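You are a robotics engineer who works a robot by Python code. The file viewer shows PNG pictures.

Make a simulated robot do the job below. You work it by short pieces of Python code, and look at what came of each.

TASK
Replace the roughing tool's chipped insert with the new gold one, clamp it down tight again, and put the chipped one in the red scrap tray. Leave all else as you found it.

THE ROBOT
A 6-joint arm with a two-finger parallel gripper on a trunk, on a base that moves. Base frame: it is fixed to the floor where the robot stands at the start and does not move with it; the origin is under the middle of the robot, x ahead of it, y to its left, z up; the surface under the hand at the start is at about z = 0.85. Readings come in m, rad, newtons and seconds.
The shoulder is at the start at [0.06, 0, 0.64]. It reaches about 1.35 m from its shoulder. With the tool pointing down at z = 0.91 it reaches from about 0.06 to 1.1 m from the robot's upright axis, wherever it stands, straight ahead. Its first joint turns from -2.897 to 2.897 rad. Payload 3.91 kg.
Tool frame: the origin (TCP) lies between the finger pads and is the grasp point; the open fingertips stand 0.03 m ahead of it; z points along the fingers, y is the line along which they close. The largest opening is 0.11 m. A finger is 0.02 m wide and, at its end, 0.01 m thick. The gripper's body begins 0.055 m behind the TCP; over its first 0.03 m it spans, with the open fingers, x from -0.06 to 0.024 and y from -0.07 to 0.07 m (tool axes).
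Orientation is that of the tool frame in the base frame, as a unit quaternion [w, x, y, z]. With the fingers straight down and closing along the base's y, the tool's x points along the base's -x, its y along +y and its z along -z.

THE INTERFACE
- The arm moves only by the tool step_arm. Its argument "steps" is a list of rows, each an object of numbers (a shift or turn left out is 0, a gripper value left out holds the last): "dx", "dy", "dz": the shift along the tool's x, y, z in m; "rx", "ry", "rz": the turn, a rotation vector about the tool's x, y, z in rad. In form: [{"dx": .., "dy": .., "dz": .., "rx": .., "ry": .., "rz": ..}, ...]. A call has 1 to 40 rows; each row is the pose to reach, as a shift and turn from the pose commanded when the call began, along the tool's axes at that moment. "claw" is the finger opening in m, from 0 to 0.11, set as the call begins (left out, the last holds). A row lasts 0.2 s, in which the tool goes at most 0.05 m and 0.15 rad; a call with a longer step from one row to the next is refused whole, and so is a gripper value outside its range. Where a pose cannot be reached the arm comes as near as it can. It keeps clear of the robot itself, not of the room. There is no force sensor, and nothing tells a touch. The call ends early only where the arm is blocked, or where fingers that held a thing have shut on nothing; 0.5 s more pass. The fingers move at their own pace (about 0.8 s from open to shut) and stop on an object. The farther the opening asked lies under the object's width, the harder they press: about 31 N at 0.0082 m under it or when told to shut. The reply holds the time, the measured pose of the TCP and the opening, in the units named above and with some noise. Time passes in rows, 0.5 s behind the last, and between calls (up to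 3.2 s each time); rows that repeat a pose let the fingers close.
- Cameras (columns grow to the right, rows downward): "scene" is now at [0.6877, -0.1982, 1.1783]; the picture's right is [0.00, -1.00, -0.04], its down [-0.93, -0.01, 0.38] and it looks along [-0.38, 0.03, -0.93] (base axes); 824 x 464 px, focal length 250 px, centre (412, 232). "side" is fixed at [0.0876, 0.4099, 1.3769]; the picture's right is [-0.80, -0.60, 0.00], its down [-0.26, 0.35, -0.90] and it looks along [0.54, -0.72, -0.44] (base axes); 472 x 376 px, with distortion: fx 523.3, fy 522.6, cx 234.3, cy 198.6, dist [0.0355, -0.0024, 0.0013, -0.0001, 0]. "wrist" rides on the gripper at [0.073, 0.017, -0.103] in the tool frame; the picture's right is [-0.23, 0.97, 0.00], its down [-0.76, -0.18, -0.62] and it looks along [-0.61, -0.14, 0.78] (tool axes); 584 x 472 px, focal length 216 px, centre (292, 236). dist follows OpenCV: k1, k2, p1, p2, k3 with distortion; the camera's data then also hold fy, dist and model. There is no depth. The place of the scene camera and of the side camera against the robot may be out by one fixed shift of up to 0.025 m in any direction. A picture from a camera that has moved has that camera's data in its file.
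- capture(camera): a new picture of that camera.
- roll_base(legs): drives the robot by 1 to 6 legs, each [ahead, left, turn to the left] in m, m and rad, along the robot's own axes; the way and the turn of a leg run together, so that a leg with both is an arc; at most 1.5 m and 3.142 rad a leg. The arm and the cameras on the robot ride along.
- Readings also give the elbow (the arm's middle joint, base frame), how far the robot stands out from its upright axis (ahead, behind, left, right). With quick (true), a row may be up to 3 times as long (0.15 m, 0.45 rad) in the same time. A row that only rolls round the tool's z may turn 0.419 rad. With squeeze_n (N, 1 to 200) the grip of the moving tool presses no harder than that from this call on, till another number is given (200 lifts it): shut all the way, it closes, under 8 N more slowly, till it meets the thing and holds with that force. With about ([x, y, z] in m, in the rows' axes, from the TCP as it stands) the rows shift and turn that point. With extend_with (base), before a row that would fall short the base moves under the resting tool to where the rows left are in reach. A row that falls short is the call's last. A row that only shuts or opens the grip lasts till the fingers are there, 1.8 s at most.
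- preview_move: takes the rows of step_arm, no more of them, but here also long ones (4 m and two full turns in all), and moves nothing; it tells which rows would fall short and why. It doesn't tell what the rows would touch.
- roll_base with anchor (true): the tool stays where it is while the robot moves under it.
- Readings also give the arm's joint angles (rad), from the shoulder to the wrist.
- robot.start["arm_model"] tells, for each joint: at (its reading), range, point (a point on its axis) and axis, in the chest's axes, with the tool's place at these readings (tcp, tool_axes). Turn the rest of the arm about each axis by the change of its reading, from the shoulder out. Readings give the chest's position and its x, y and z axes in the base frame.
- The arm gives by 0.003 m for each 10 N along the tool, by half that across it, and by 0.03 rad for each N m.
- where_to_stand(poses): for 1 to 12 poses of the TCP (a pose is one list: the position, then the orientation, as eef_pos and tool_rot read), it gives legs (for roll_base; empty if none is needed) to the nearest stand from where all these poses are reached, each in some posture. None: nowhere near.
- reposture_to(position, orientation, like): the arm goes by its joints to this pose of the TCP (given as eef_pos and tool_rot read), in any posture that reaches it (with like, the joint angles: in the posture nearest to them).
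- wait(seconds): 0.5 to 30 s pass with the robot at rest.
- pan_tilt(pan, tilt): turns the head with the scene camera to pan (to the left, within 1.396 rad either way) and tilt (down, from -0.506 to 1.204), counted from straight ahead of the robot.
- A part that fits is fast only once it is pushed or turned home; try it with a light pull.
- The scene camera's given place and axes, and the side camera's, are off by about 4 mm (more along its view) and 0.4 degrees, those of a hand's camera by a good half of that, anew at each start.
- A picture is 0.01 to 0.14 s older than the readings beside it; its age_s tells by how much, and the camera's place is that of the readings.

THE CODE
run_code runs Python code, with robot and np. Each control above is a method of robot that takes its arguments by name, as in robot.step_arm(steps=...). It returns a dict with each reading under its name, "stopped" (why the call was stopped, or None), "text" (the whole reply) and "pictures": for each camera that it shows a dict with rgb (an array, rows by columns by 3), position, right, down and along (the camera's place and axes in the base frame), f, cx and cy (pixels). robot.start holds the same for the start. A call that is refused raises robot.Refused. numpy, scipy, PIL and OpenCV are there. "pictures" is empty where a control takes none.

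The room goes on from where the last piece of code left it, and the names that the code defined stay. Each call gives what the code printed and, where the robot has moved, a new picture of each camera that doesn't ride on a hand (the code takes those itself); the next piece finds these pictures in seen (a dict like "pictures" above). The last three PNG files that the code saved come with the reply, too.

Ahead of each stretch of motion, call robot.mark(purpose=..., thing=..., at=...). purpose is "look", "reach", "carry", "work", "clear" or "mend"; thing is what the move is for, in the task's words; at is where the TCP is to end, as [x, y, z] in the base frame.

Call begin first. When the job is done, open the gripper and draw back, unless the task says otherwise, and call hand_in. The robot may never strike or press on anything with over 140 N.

Request:
begin()

```text
The code runs in /workdir/runs/start0.
time_s: 0.0
eef_pos: [0.6226, -0.2015, 1.1657]
tool_rot: [0.0, 0.0, 1.0, 0.002]
width: 0.1101
joint angles: [0.346, 0.03, 0.0, 1.365, 0.002, 1.745, -0.346]
elbow: [0.1219, -0.0228, 1.2324]
robot x, y, heading: [-0.0018, 0.0008, 0.0]
stands out: [0.738, 0.305, 0.305, 0.305]
chest position: [0.0619, -0.0008, 0.6388]
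chest axes: [[1.0, 0.0, -0.003], [0.0, 1.0, 0.0007], [0.003, -0.0007, 1.0]]
head pan, tilt: [0.035, 0.387]
at 0 s; pictures: scene, side
```

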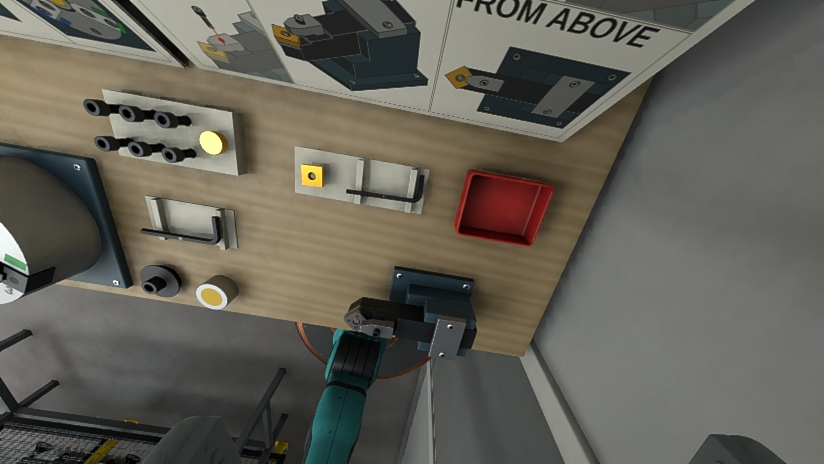

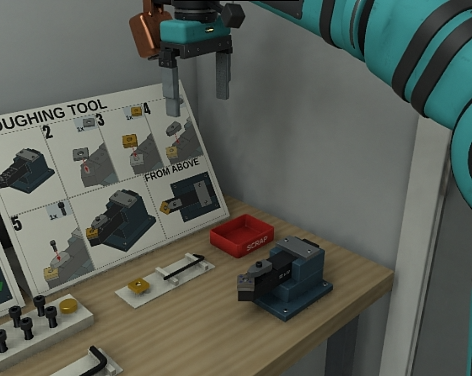

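```python
import numpy as np, cv2
from PIL import Image
s=robot.start
for k,v in s.items():
    if k!='pictures': print(k, v)
for c,p in s['pictures'].items():
    print(c,{k:(v if k!='rgb' else v.shape) for k,v in p.items()})
def save(p,name,scale=2,box=None):
    im=Image.fromarray(p['rgb'] if isinstance(p,dict) else p)
    if box: im=im.crop(box)
    im=im.resize((int(im.width*scale),int(im.height*scale)),Image.BICUBIC)
    im.save(name)
w=robot.capture(camera='wrist')
print(w['text'])
for c,p in w['pictures'].items():
    print(c,{k:(v if k!='rgb' else v.shape) for k,v in p.items()})
save(w['pictures']['wrist'],'w.png',2)
save(s['pictures']['scene'],'s.png',2)
save(s['pictures']['side'],'d.png',3)
```

```text
stopped None
text time_s: 0.0
eef_pos: [0.6226, -0.2015, 1.1657]
tool_rot: [0.0, 0.0, 1.0, 0.002]
width: 0.1101
joint angles: [0.346, 0.03, 0.0, 1.365, 0.002, 1.745, -0.346]
elbow: [0.1219, -0.0228, 1.2324]
robot x, y, heading: [-0.0018, 0.0008, 0.0]
stands out: [0.738, 0.305, 0.305, 0.305]
chest position: [0.0619, -0.0008, 0.6388]
chest axes: [[1.0, 0.0, -0.003], [0.0, 1.0, 0.0007], [0.003, -0.0007, 1.0]]
head pan, tilt: [0.035, 0.387]
time_s 0.0
eef_pos [0.6226, -0.2015, 1.1657]
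tool_rot [0.0, 0.0, 1.0, 0.002]
width 0.1101
joint angles [0.346, 0.03, 0.0, 1.365, 0.002, 1.745, -0.346]
elbow [0.1219, -0.0228, 1.2324]
robot x, y, heading [-0.0018, 0.0008, 0.0]
stands out [0.738, 0.305, 0.305, 0.305]
chest position [0.0619, -0.0008, 0.6388]
chest axes [[1.0, 0.0, -0.003], [0.0, 1.0, 0.0007], [0.003, -0.0007, 1.0]]
head pan, tilt [0.035, 0.387]
arm_model {'at': [0.34558, 0.03002, 0.0, 1.36415, 0.00105, 1.74515, -0.34558], 'range': [[-2.86234, 2.86234], [-1.46608, 2.05949], [0.0, 0.0], [0.03491, 2.56563], [-2.86234, 2.86234], [-2.00713, 2.00713], [-3.00197, 3.00197]], 'point': [[-0.0015, 0.0004, -0.1493], [-0.0019, 0.0005, 0.0007], [0.0026, -0.0012, 0.1785], [0.0565, -0.0208, 0.592], [0.2108, -0.0764, 0.6689], [0.5552, -0.2004, 0.7354], [0.5556, -0.2005, 0.6654]], 'axis': [[0.003, -0.0007, -1.0], [0.3388, 0.9409, 0.0003], [0.0, 0.0, 0.0], [0.3388, 0.9409, 0.0003], [0.9257, -0.3334, 0.1788], [0.3386, 0.9409, 0.0014], [0.0056, -0.0006, -1.0]], 'slides': [False, False, False, False, False, False, False], 'tcp': [0.5564, -0.2005, 0.5304], 'tool_axes': [[-1.0, -0.0002, -0.0056], [-0.0002, 1.0, -0.0006], [0.0056, -0.0006, -1.0]]}
scene {'position': array([ 0.6877, -0.1982,  1.1783]), 'right': array([ 2.000e-04, -9.994e-01, -3.500e-02]), 'down': array([-0.9259, -0.0134,  0.3775]), 'along': array([-0.3777,  0.0324, -0.9254]), 'f': 249.7, 'cx': 412.0, 'cy': 232.0, 'age_s': 0.031, 'rgb': (464, 824, 3)}
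wrist {'position': array([ 0.5499, -0.1855,  1.2679]), 'right': array([0.2273, 0.9738, 0.0018]), 'down': array([ 0.762 , -0.179 ,  0.6223]), 'along': array([ 0.6064, -0.1402, -0.7827]), 'f': 215.9, 'cx': 292.0, 'cy': 236.0, 'age_s': 0.048, 'rgb': (472, 584, 3)}
side {'position': array([0.0876, 0.4099, 1.3769]), 'right': array([-0.8031, -0.5959,  0.    ]), 'down': array([-0.2594,  0.3496, -0.9003]), 'along': array([ 0.5365, -0.723 , -0.4353]), 'f': 523.3, 'cx': 234.3, 'cy': 198.6, 'fy': 522.6, 'dist': array([ 0.0355, -0.0024,  0.0013, -0.0001,  0.    ]), 'model': 'radial', 'age_s': 0.036, 'rgb': (376, 472, 3)}
taken
wrist {'position': array([ 0.5499, -0.1855,  1.2679]), 'right': array([0.2273, 0.9738, 0.0018]), 'down': array([ 0.762 , -0.179 ,  0.6223]), 'along': array([ 0.6064, -0.1402, -0.7827]), 'f': 215.9, 'cx': 292.0, 'cy': 236.0, 'age_s': 0.048, 'rgb': (472, 584, 3)}
at 0 s; pictures: w.png, s.png, d.png
```

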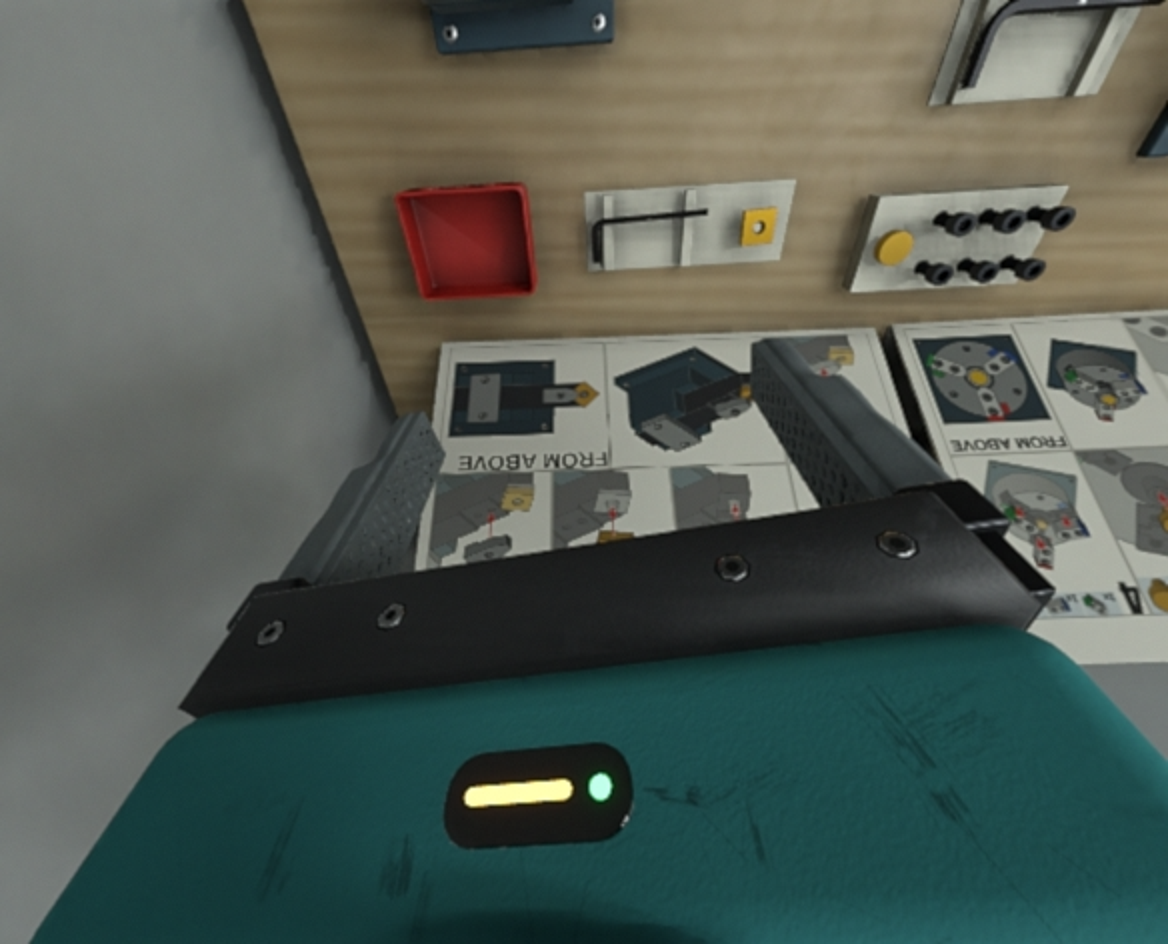

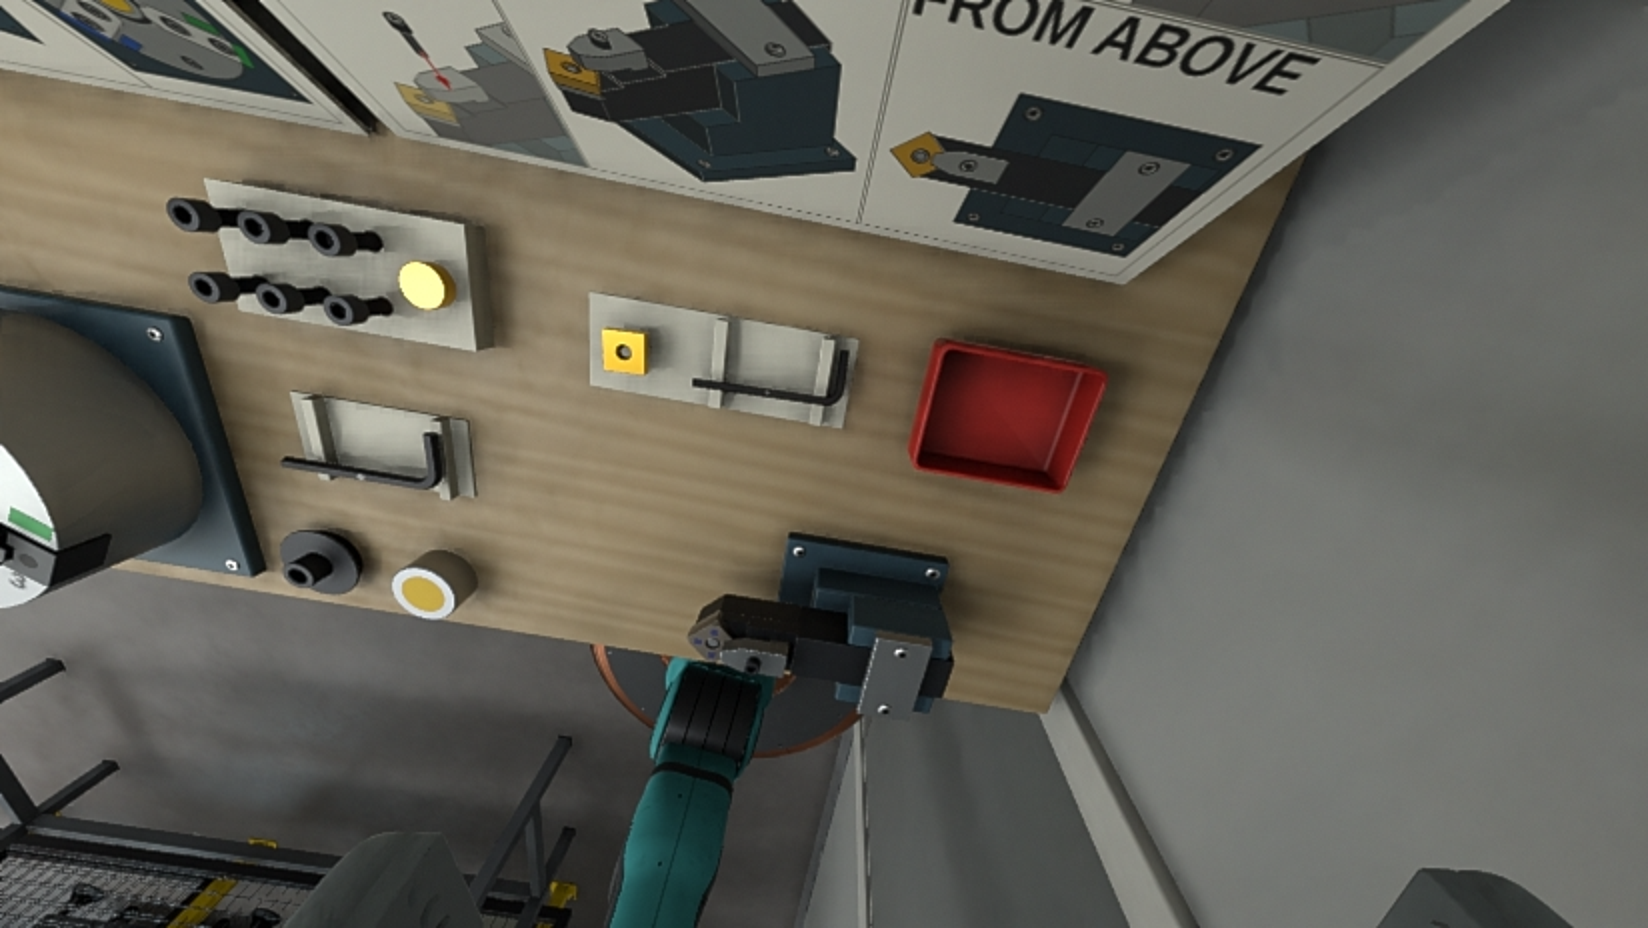

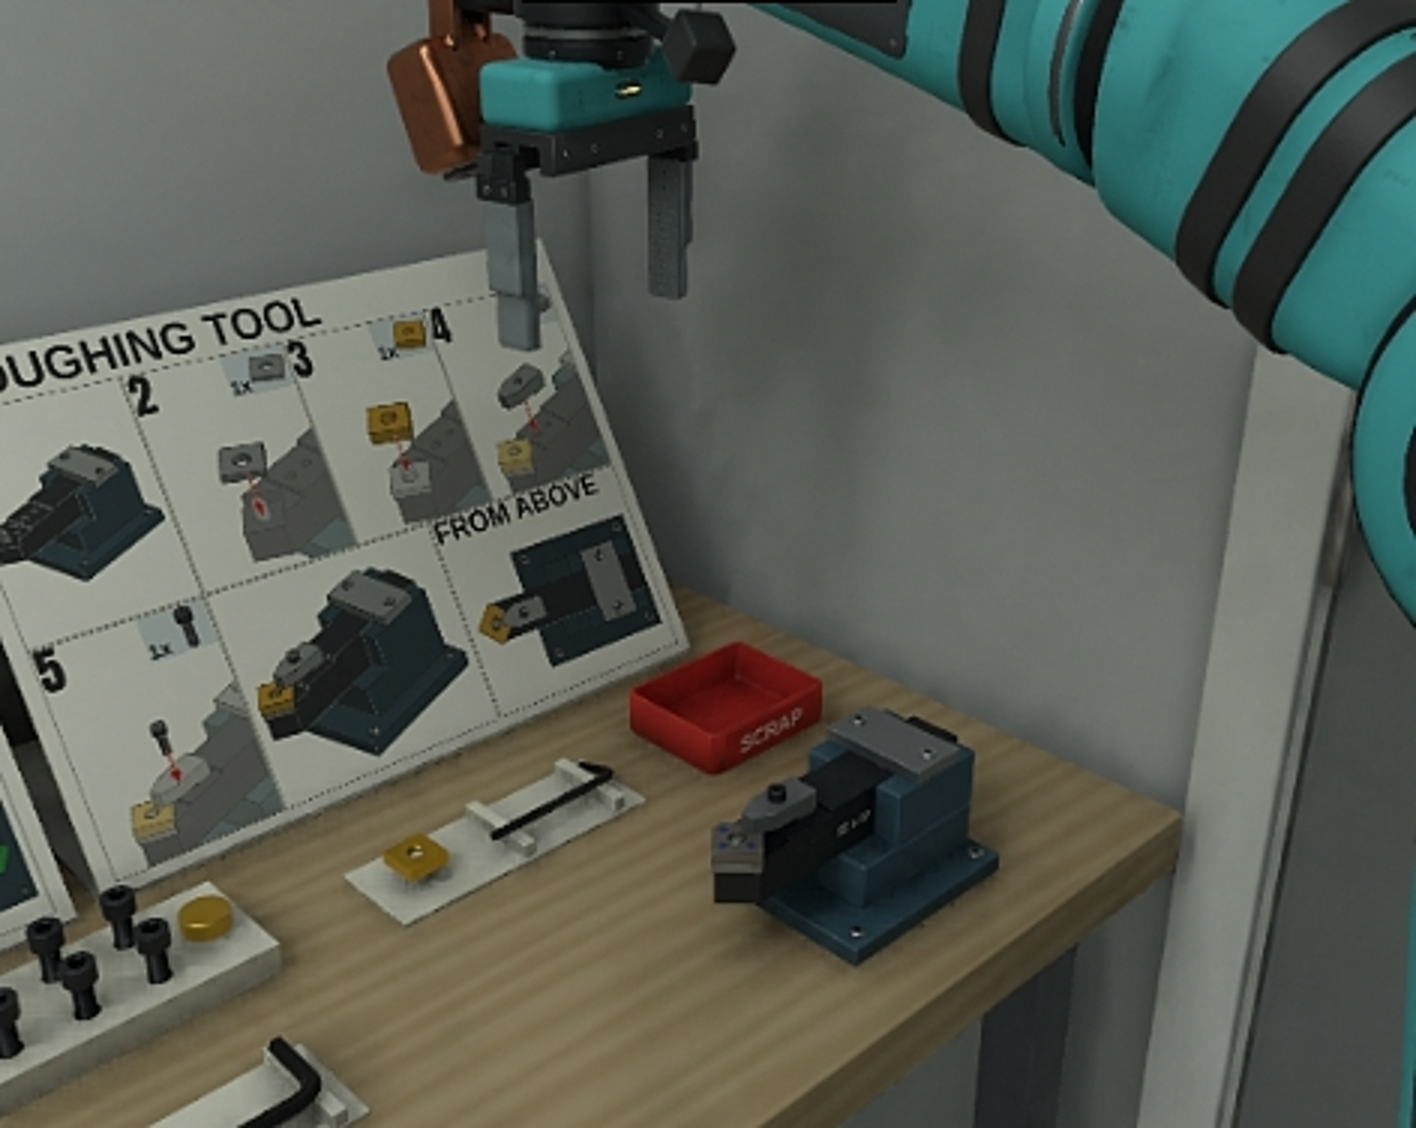

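```python
from scipy.spatial.transform import Rotation as Rot
def cap(cam,n=6):
    ps=[robot.capture(camera=cam)['pictures'][cam] for _ in range(n)]
    p=dict(ps[0])
    p['rgb']=np.clip(np.mean([q['rgb'].astype(float) for q in ps],0)+0.5,0,255).astype(np.uint8)
    for k in ['position','right','down','along']:
        p[k]=np.mean([q[k] for q in ps],0)
    return p
def ray(p,u,v):
    if 'dist' in p:
        K=np.array([[p['f'],0,p['cx']],[0,p['fy'],p['cy']],[0,0,1]])
        x,y=cv2.undistortPoints(np.array([[[u,v]]],float),K,np.array(p['dist']))[0,0]
    else:
        x,y=(u-p['cx'])/p['f'],(v-p['cy'])/p['f']
    d=x*np.array(p['right'])+y*np.array(p['down'])+np.array(p['along'])
    return np.array(p['position']),d/np.linalg.norm(d)
def onz(p,u,v,z):
    o,d=ray(p,u,v); return o+d*(z-o[2])/d[2]
def proj(p,X):
    X=np.atleast_2d(X)-p['position']
    c=np.stack([X@p['right'],X@p['down'],X@p['along']],1)
    x,y=c[:,0]/c[:,2],c[:,1]/c[:,2]
    if 'dist' in p:
        k1,k2,p1,p2,k3=p['dist']; r2=x*x+y*y; k=1+k1*r2+k2*r2**2+k3*r2**3
        x,y=x*k+2*p1*x*y+p2*(r2+2*x*x), y*k+p1*(r2+2*y*y)+2*p2*x*y
    return np.stack([p['cx']+p['f']*x,p['cy']+p.get('fy',p['f'])*y],1)
def tri(obs):
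    A=np.zeros((3,3));b=np.zeros(3)
    for p,u,v in obs:
        o,d=ray(p,u,v);M=np.eye(3)-np.outer(d,d);A+=M;b+=M@o
    X=np.linalg.solve(A,b)
    return X,[np.round(proj(p,X)[0]-[u,v],1) for p,u,v in obs]
from PIL import ImageDraw
def zoom(p,name,box,scale=8,gamma=1.0,grid=10,pts=None,lines=None):
    a=p['rgb'].astype(float)/255
    a=(np.clip(a,0,1)**gamma*255).astype(np.uint8)
    im=Image.fromarray(a).crop(box).resize(((box[2]-box[0])*scale,(box[3]-box[1])*scale),Image.BICUBIC)
    d=ImageDraw.Draw(im)
    f=lambda u,v:((u-box[0]+0.5)*scale,(v-box[1]+0.5)*scale)
    if grid:
        for u in range((box[0]//grid+1)*grid,box[2],grid):
            x=f(u,0)[0]; d.line([x,0,x,8],fill=(255,255,0)); d.text((x+2,8),str(u),fill=(255,255,0))
            for v in range((box[1]//grid+1)*grid,box[3],grid):
                y=f(0,v)[1]; d.point([(x,y),(x+1,y),(x-1,y),(x,y+1),(x,y-1)],fill=(0,255,255))
        for v in range((box[1]//grid+1)*grid,box[3],grid):
            y=f(0,v)[1]; d.line([0,y,8,y],fill=(255,255,0)); d.text((10,y-5),str(v),fill=(255,255,0))
    if pts is not None:
        for u,v in pts:
            x,y=f(u,v); d.ellipse([x-2,y-2,x+2,y+2],fill=(255,0,255))
    if lines is not None:
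        for L in lines:
            d.line([f(u,v) for u,v in L],fill=(0,255,0),width=1)
    im.save(name)
S0=cap('scene');D0=cap('side');W0=cap('wrist')
print(robot.capture(camera='scene').keys())
zoom(S0,'a.png',(330,255,490,370),8,0.7)
zoom(S0,'b.png',(285,135,445,225),8,0.8)
zoom(D0,'c.png',(225,225,345,330),10,0.6)
```

```text
dict_keys(['stopped', 'text', 'taken', 'pictures'])
at 0 s; pictures: a.png, b.png, c.png
```

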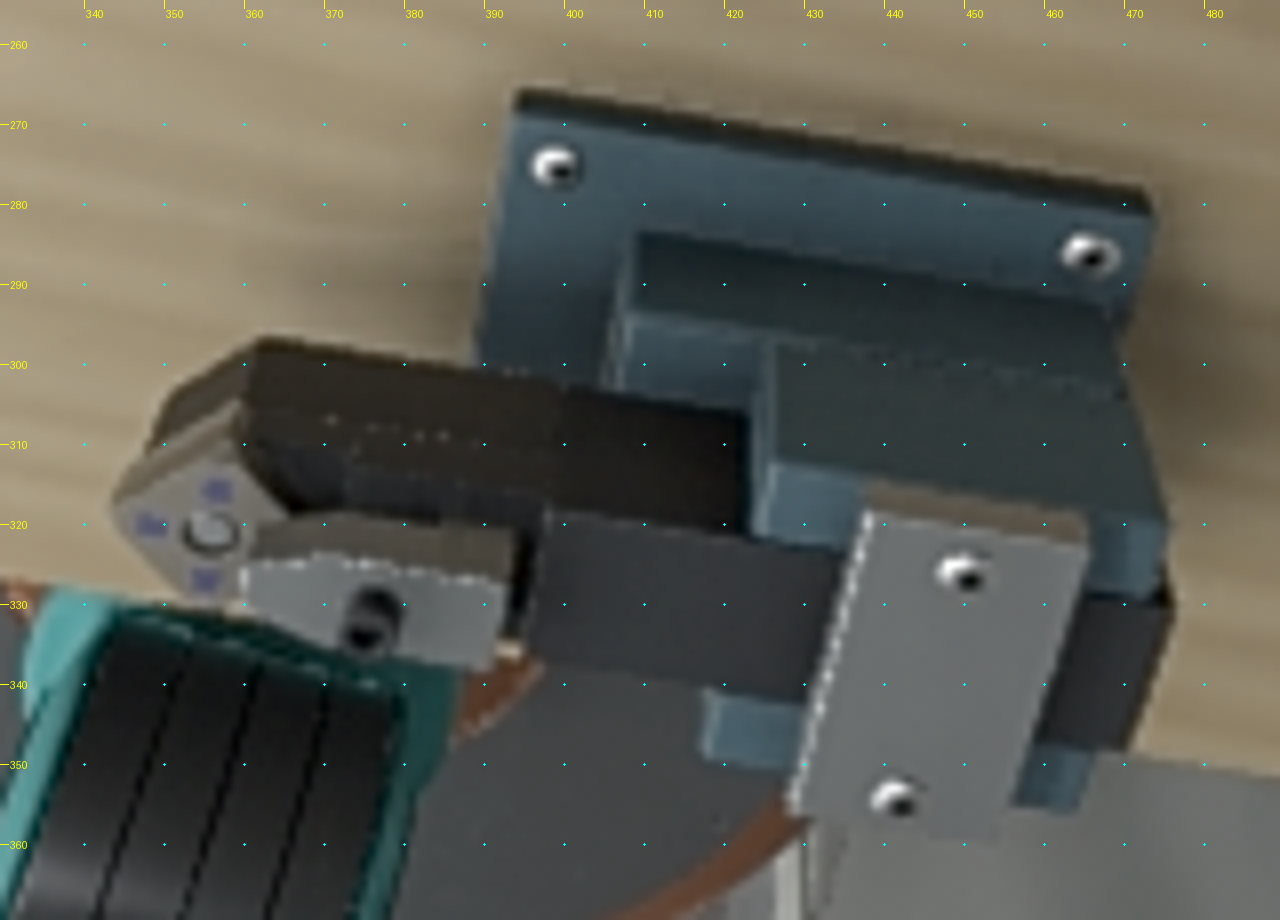

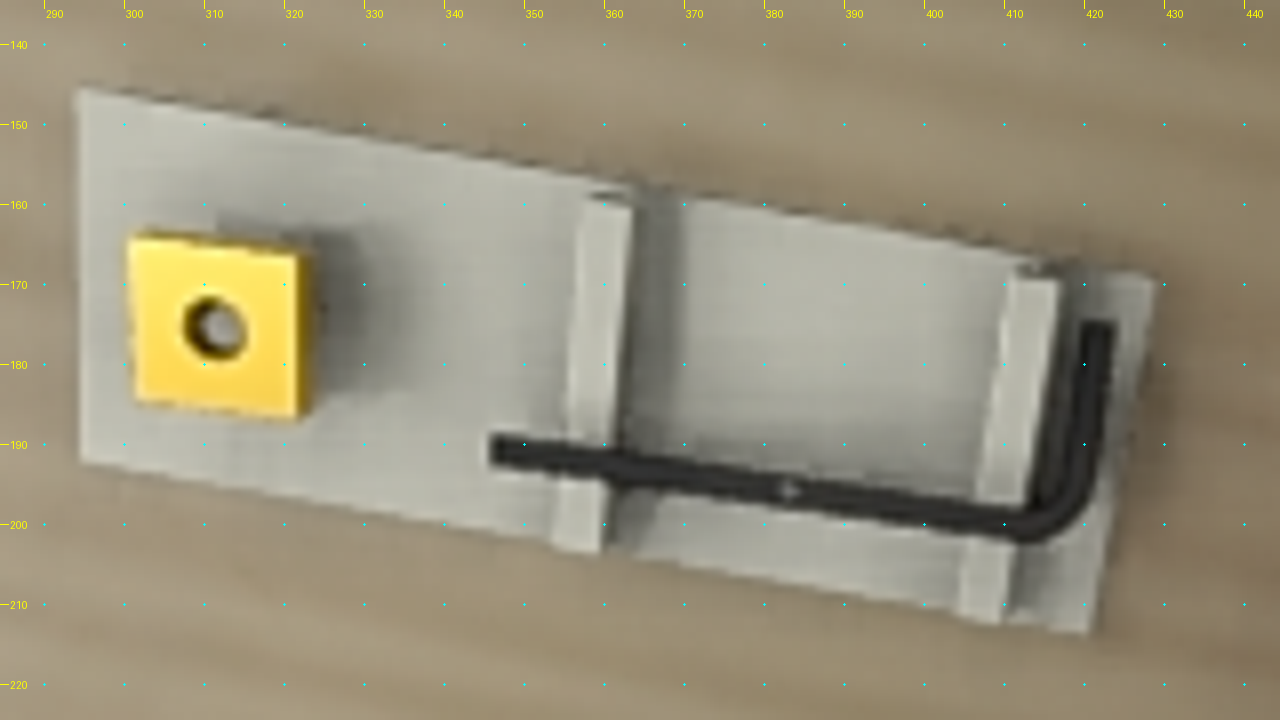

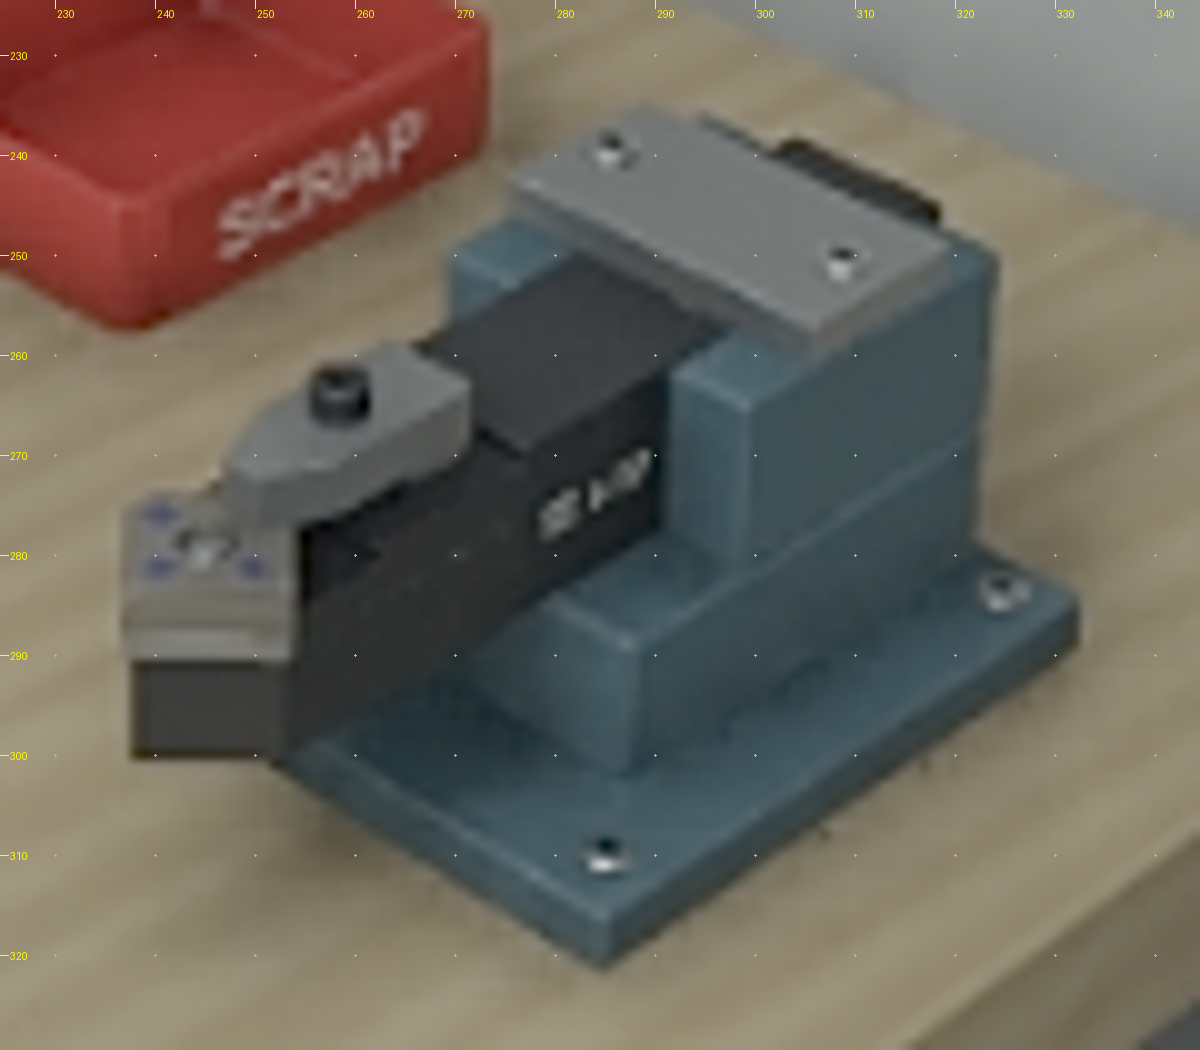

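```python
zoom(D0,'a.png',(110,240,225,315),11,0.7)
zoom(D0,'b.png',(0,75,235,300),6,0.8,grid=0)
zoom(W0,'c.png',(280,80,410,145),10,0.8)
```

```text
at 0 s; pictures: a.png, b.png, c.png
```

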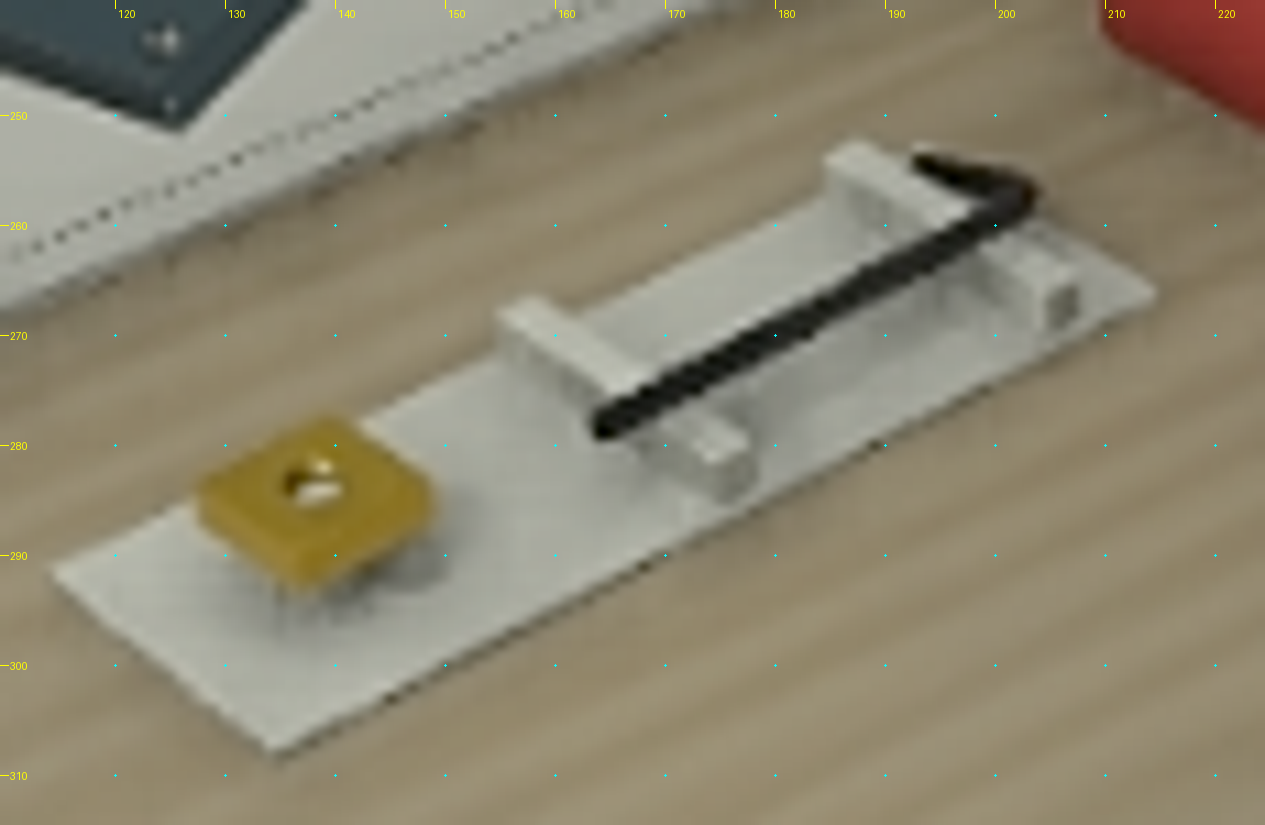

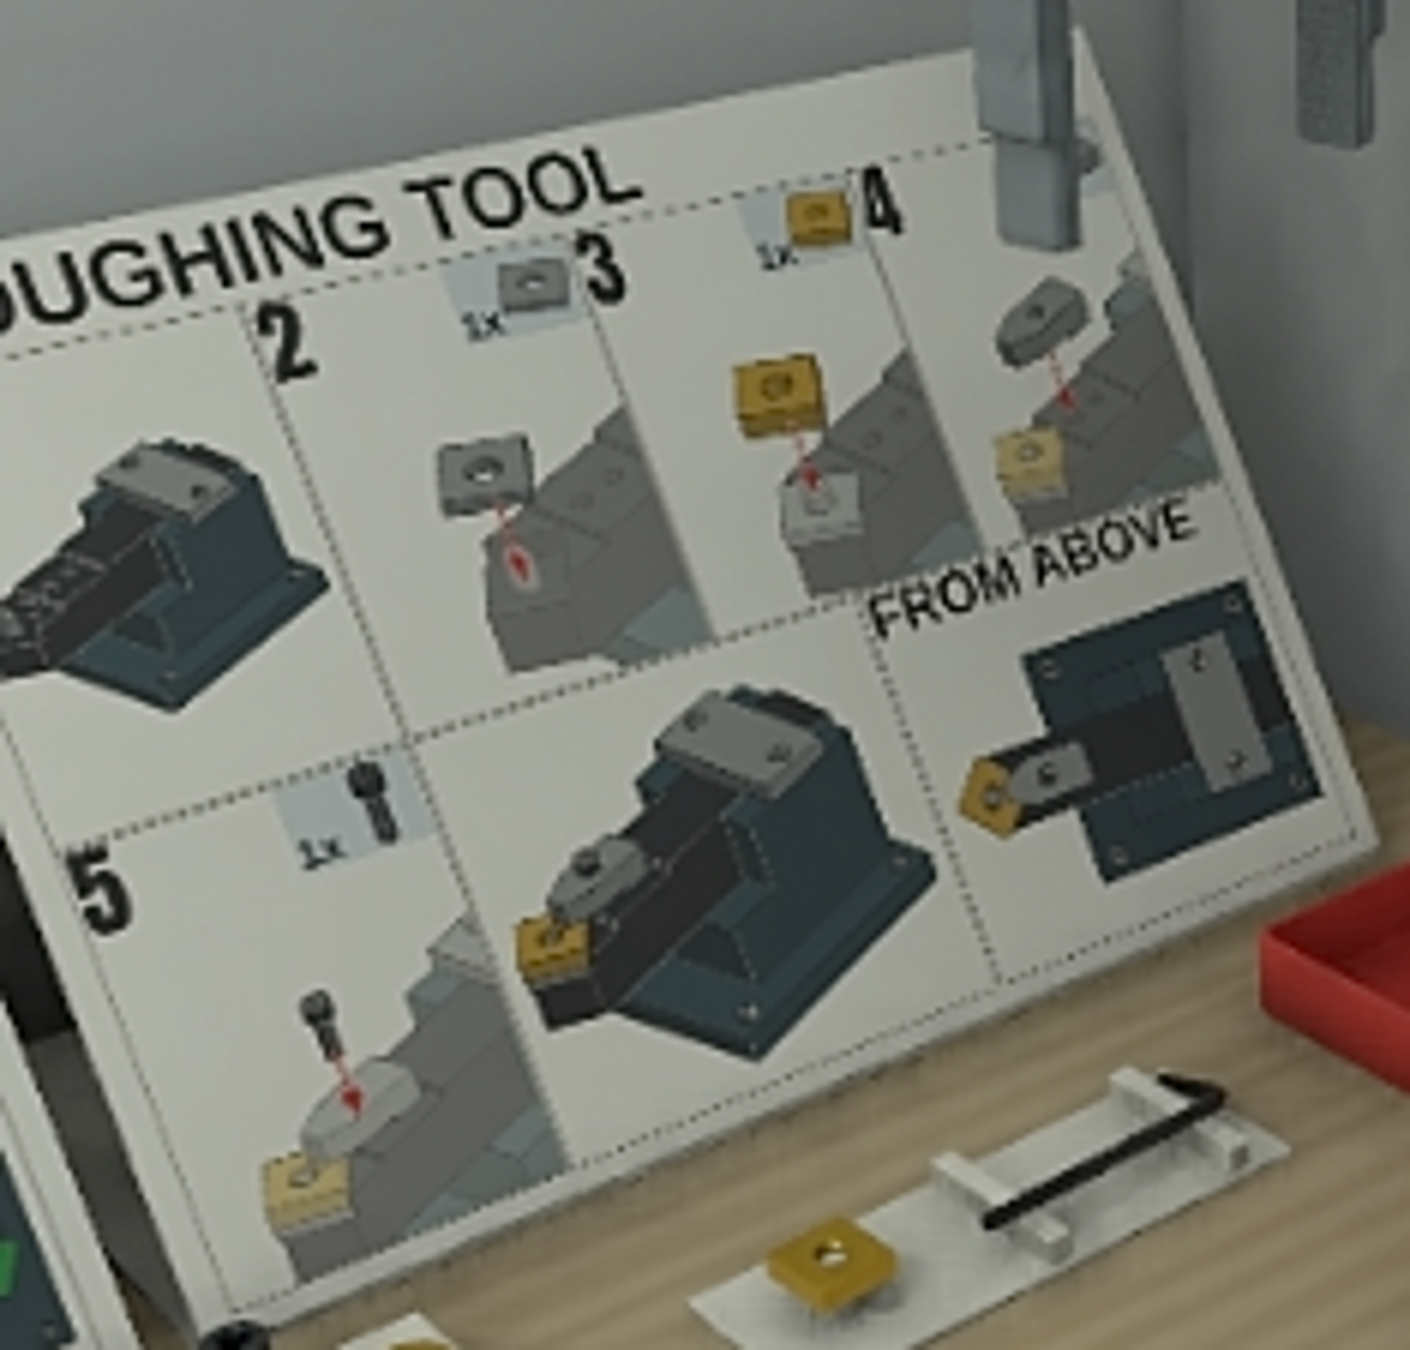

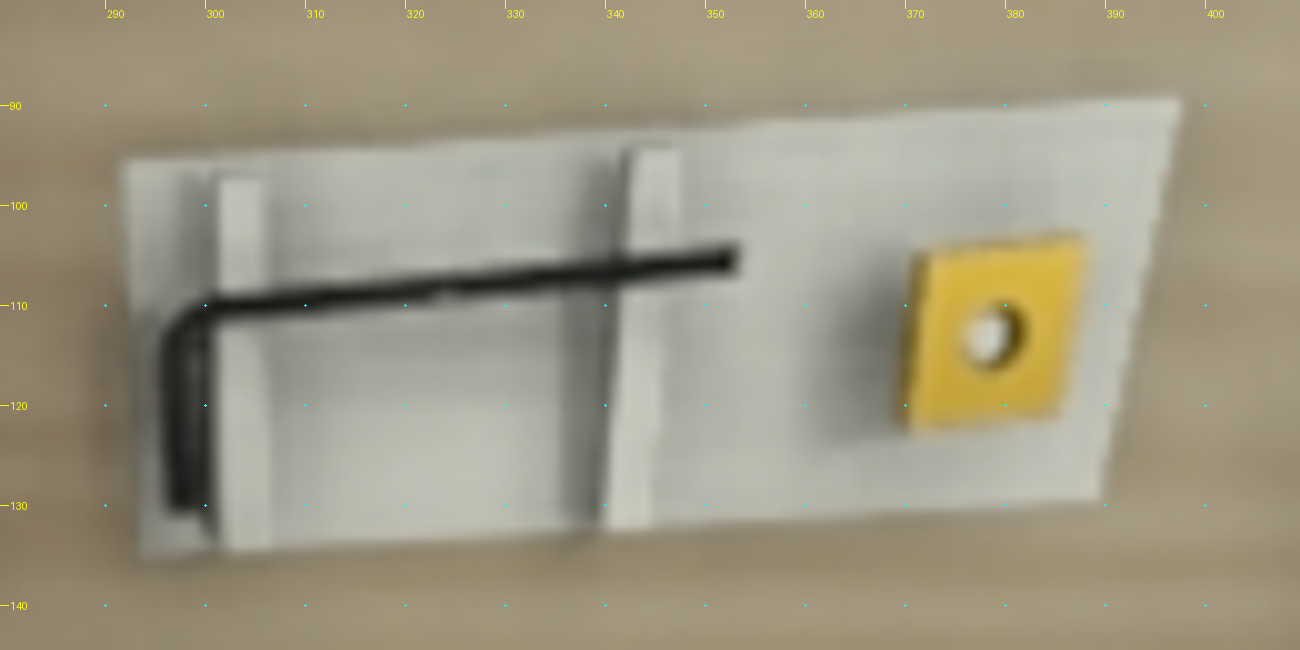

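```python
np.set_printoptions(precision=4,suppress=True,linewidth=150)
P={'A':[(294.2,145.7),(114,291.5),(389.5,129.3)],'B':[(294.6,192),(134.5,307.8),(397.5,89.3)],'C':[(420.5,213.3),(214.8,266),(291.7,95.5)],
'D':[(428.5,169),None,(293.5,135)],'gold':[(311.4,175.4),(138,283.3),(378.8,113)],'long':[(345.7,190.5),(163.8,278.3),(353.2,105.5)],'short':[(421.8,174.6),(193,254),(297.8,131)],
'b1':[(398.9,275.2),None,(299.3,10.3)],'b2':[(465.7,286.2),None,(224.7,16.3)],'t1':[(449.8,326),(285.6,239.4),None],'t2':[(441.3,354.4),(308.7,250.5),None],
'screw':[(375.3,333.6),(258.4,262.5),None],'old':[(355.8,321),(245,279),None]}
for k,(a,b,c) in P.items():
    print(k)
    if b: print('  S-D',*tri([(S0,*a),(D0,*b)]))
    if c: print('  S-W',*tri([(S0,*a),(W0,*c)]))
    if b and c: print('  D-W',*tri([(D0,*b),(W0,*c)]))
    if c: print('  W on .85',onz(W0,*c,0.852))
zoom(D0,'a.png',(110,0,260,130),8,0.7)
```

```text
A
  S-D [ 0.6704 -0.0437  0.8629] [array([-0.2, -0.2]), array([0.2, 0. ])]
  S-W [ 0.671  -0.045   0.8687] [array([-1.5, -0.4]), array([-1. , -0.2])]
  D-W [ 0.6718 -0.0426  0.8637] [array([-1. , -0.4]), array([-0.6, -0.7])]
  W on .85 [ 0.6768 -0.0374  0.852 ]
B
  S-D [ 0.6128 -0.0339  0.8622] [array([0.1, 0.1]), array([-0.1, -0. ])]
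  S-W [ 0.6152 -0.0363  0.8705] [array([-1.4, -0.3]), array([-1.1, -0.1])]
  D-W [ 0.6151 -0.0332  0.8624] [array([-1.5, -0.5]), array([-1. , -1.2])]
  W on .85 [ 0.6188 -0.0276  0.852 ]
C
  S-D [ 0.5848 -0.1995  0.8633] [array([0.8, 0.8]), array([-0.9,  0.2])]
  S-W [ 0.5871 -0.1962  0.8663] [array([-1.7, -0.1]), array([-1.4,  0.3])]
  D-W [ 0.5844 -0.196   0.866 ] [array([-1.9, -0.1]), array([-1.7, -1.7])]
  W on .85 [ 0.5885 -0.1943  0.852 ]
D
  S-W [ 0.6439 -0.2058  0.8665] [array([-1.4, -0.1]), array([-1. ,  0.2])]
  W on .85 [ 0.6473 -0.2047  0.852 ]
gold
  S-D [ 0.6373 -0.067   0.8797] [array([0.1, 0.1]), array([-0.1, -0. ])]
  S-W [ 0.6385 -0.0675  0.8841] [array([-1.2, -0.3]), array([-0.9, -0.1])]
  D-W [ 0.6384 -0.0661  0.8804] [array([-1. , -0.3]), array([-0.7, -0.8])]
  W on .85 [ 0.6464 -0.0562  0.852 ]
long
  S-D [ 0.618  -0.106   0.8757] [array([0.4, 0.4]), array([-0.5,  0. ])]
  S-W [ 0.6198 -0.1054  0.8804] [array([-1.3, -0.2]), array([-1., -0.])]
  D-W [ 0.6188 -0.1046  0.8769] [array([-1.5, -0.4]), array([-1.1, -1.2])]
  W on .85 [ 0.6254 -0.0979  0.852 ]
short
  S-D [ 0.6363 -0.2004  0.869 ] [array([0.9, 0.9]), array([-0.8,  0.1])]
  S-W [ 0.638  -0.1973  0.8721] [array([-1.7, -0.1]), array([-1.2,  0.2])]
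  D-W [ 0.6355 -0.1972  0.8718] [array([-1.7, -0.3]), array([-1.4, -1.4])]
  W on .85 [ 0.6426 -0.1958  0.852 ]
b1
  S-W [ 0.5001 -0.1666  0.8788] [array([-2. , -0.1]), array([-2.2,  0.5])]
  W on .85 [ 0.4969 -0.1623  0.852 ]
b2
  S-W [ 0.4841 -0.2604  0.8786] [array([-2.2, -0.2]), array([-2.2,  0.9])]
  W on .85 [ 0.4795 -0.2623  0.852 ]
t1
  S-D [ 0.4657 -0.2376  0.9402] [array([1.5, 1.8]), array([-1.3,  1. ])]
t2
  S-D [ 0.4181 -0.2296  0.9399] [array([1.5, 1.9]), array([-1.4,  1.2])]
screw
  S-D [ 0.4575 -0.1467  0.9463] [array([1. , 1.2]), array([-1.1,  0.6])]
old
  S-D [ 0.4621 -0.1191  0.9302] [array([0.8, 0.9]), array([-0.9,  0.4])]
at 0 s; pictures: a.png
```

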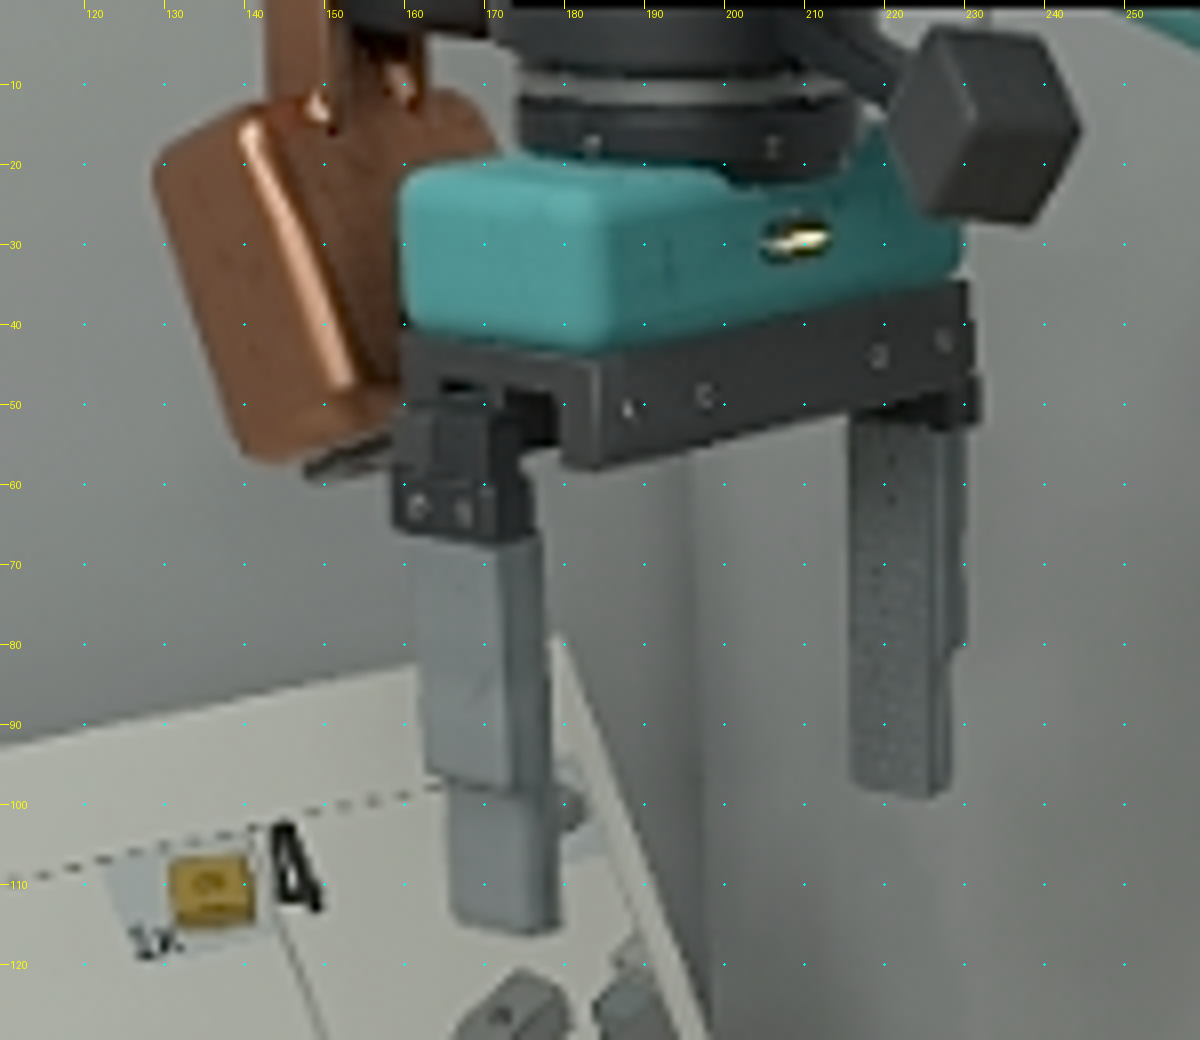

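```python
def q2R(q): return Rot.from_quat([q[1],q[2],q[3],q[0]]).as_matrix()
def R2q(R):
    q=Rot.from_matrix(R).as_quat(); return [q[3],q[0],q[1],q[2]]
def finger_lines(pos,R,w):
    L=[]
    for sg in (1,-1):
        c=[(-.01,sg*w/2,.03),(.01,sg*w/2,.03),(.01,sg*(w/2+.01),.03),(-.01,sg*(w/2+.01),.03),(-.01,sg*w/2,.03)]
        L.append(np.array(c)@R.T+pos)
        for x in(-.01,.01):
            L.append(np.array([(x,sg*w/2,.03),(x,sg*w/2,0.0)])@R.T+pos)
    return L
pos=np.array(s['eef_pos']);R=q2R(s['tool_rot'])
FL=finger_lines(pos,R,0.11)
zoom(D0,'a.png',(110,0,260,130),8,0.7,lines=[proj(D0,l) for l in FL],pts=proj(D0,[S0['position'],W0['position']]))
zoom(W0,'b.png',(100,130,500,330),3,0.7,grid=20,lines=[proj(W0,l) for l in FL])
print([proj(S0,l) for l in FL])
zoom(S0,'c.png',(0,300,824,564),2,0.7,grid=50,lines=[proj(S0,l) for l in FL])
```

```text
[array([[208.3982, 370.8917],
       [230.5893, 422.5034],
       [195.4521, 421.2905],
       [169.0824, 369.7698],
       [208.3982, 370.8917]]), array([[208.3982, 370.8917],
       [ 35.0071, 567.8304]]), array([[230.5893, 422.5034],
       [103.6101, 618.1254]]), array([[666.3086, 383.9576],
       [637.2333, 436.541 ],
       [676.1351, 437.8839],
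       [710.3973, 385.2156],
       [666.3086, 383.9576]]), array([[666.3086, 383.9576],
       [888.1242, 612.8746]]), array([[637.2333, 436.541 ],
       [794.289 , 658.4358]])]
at 0 s; pictures: a.png, b.png, c.png
```

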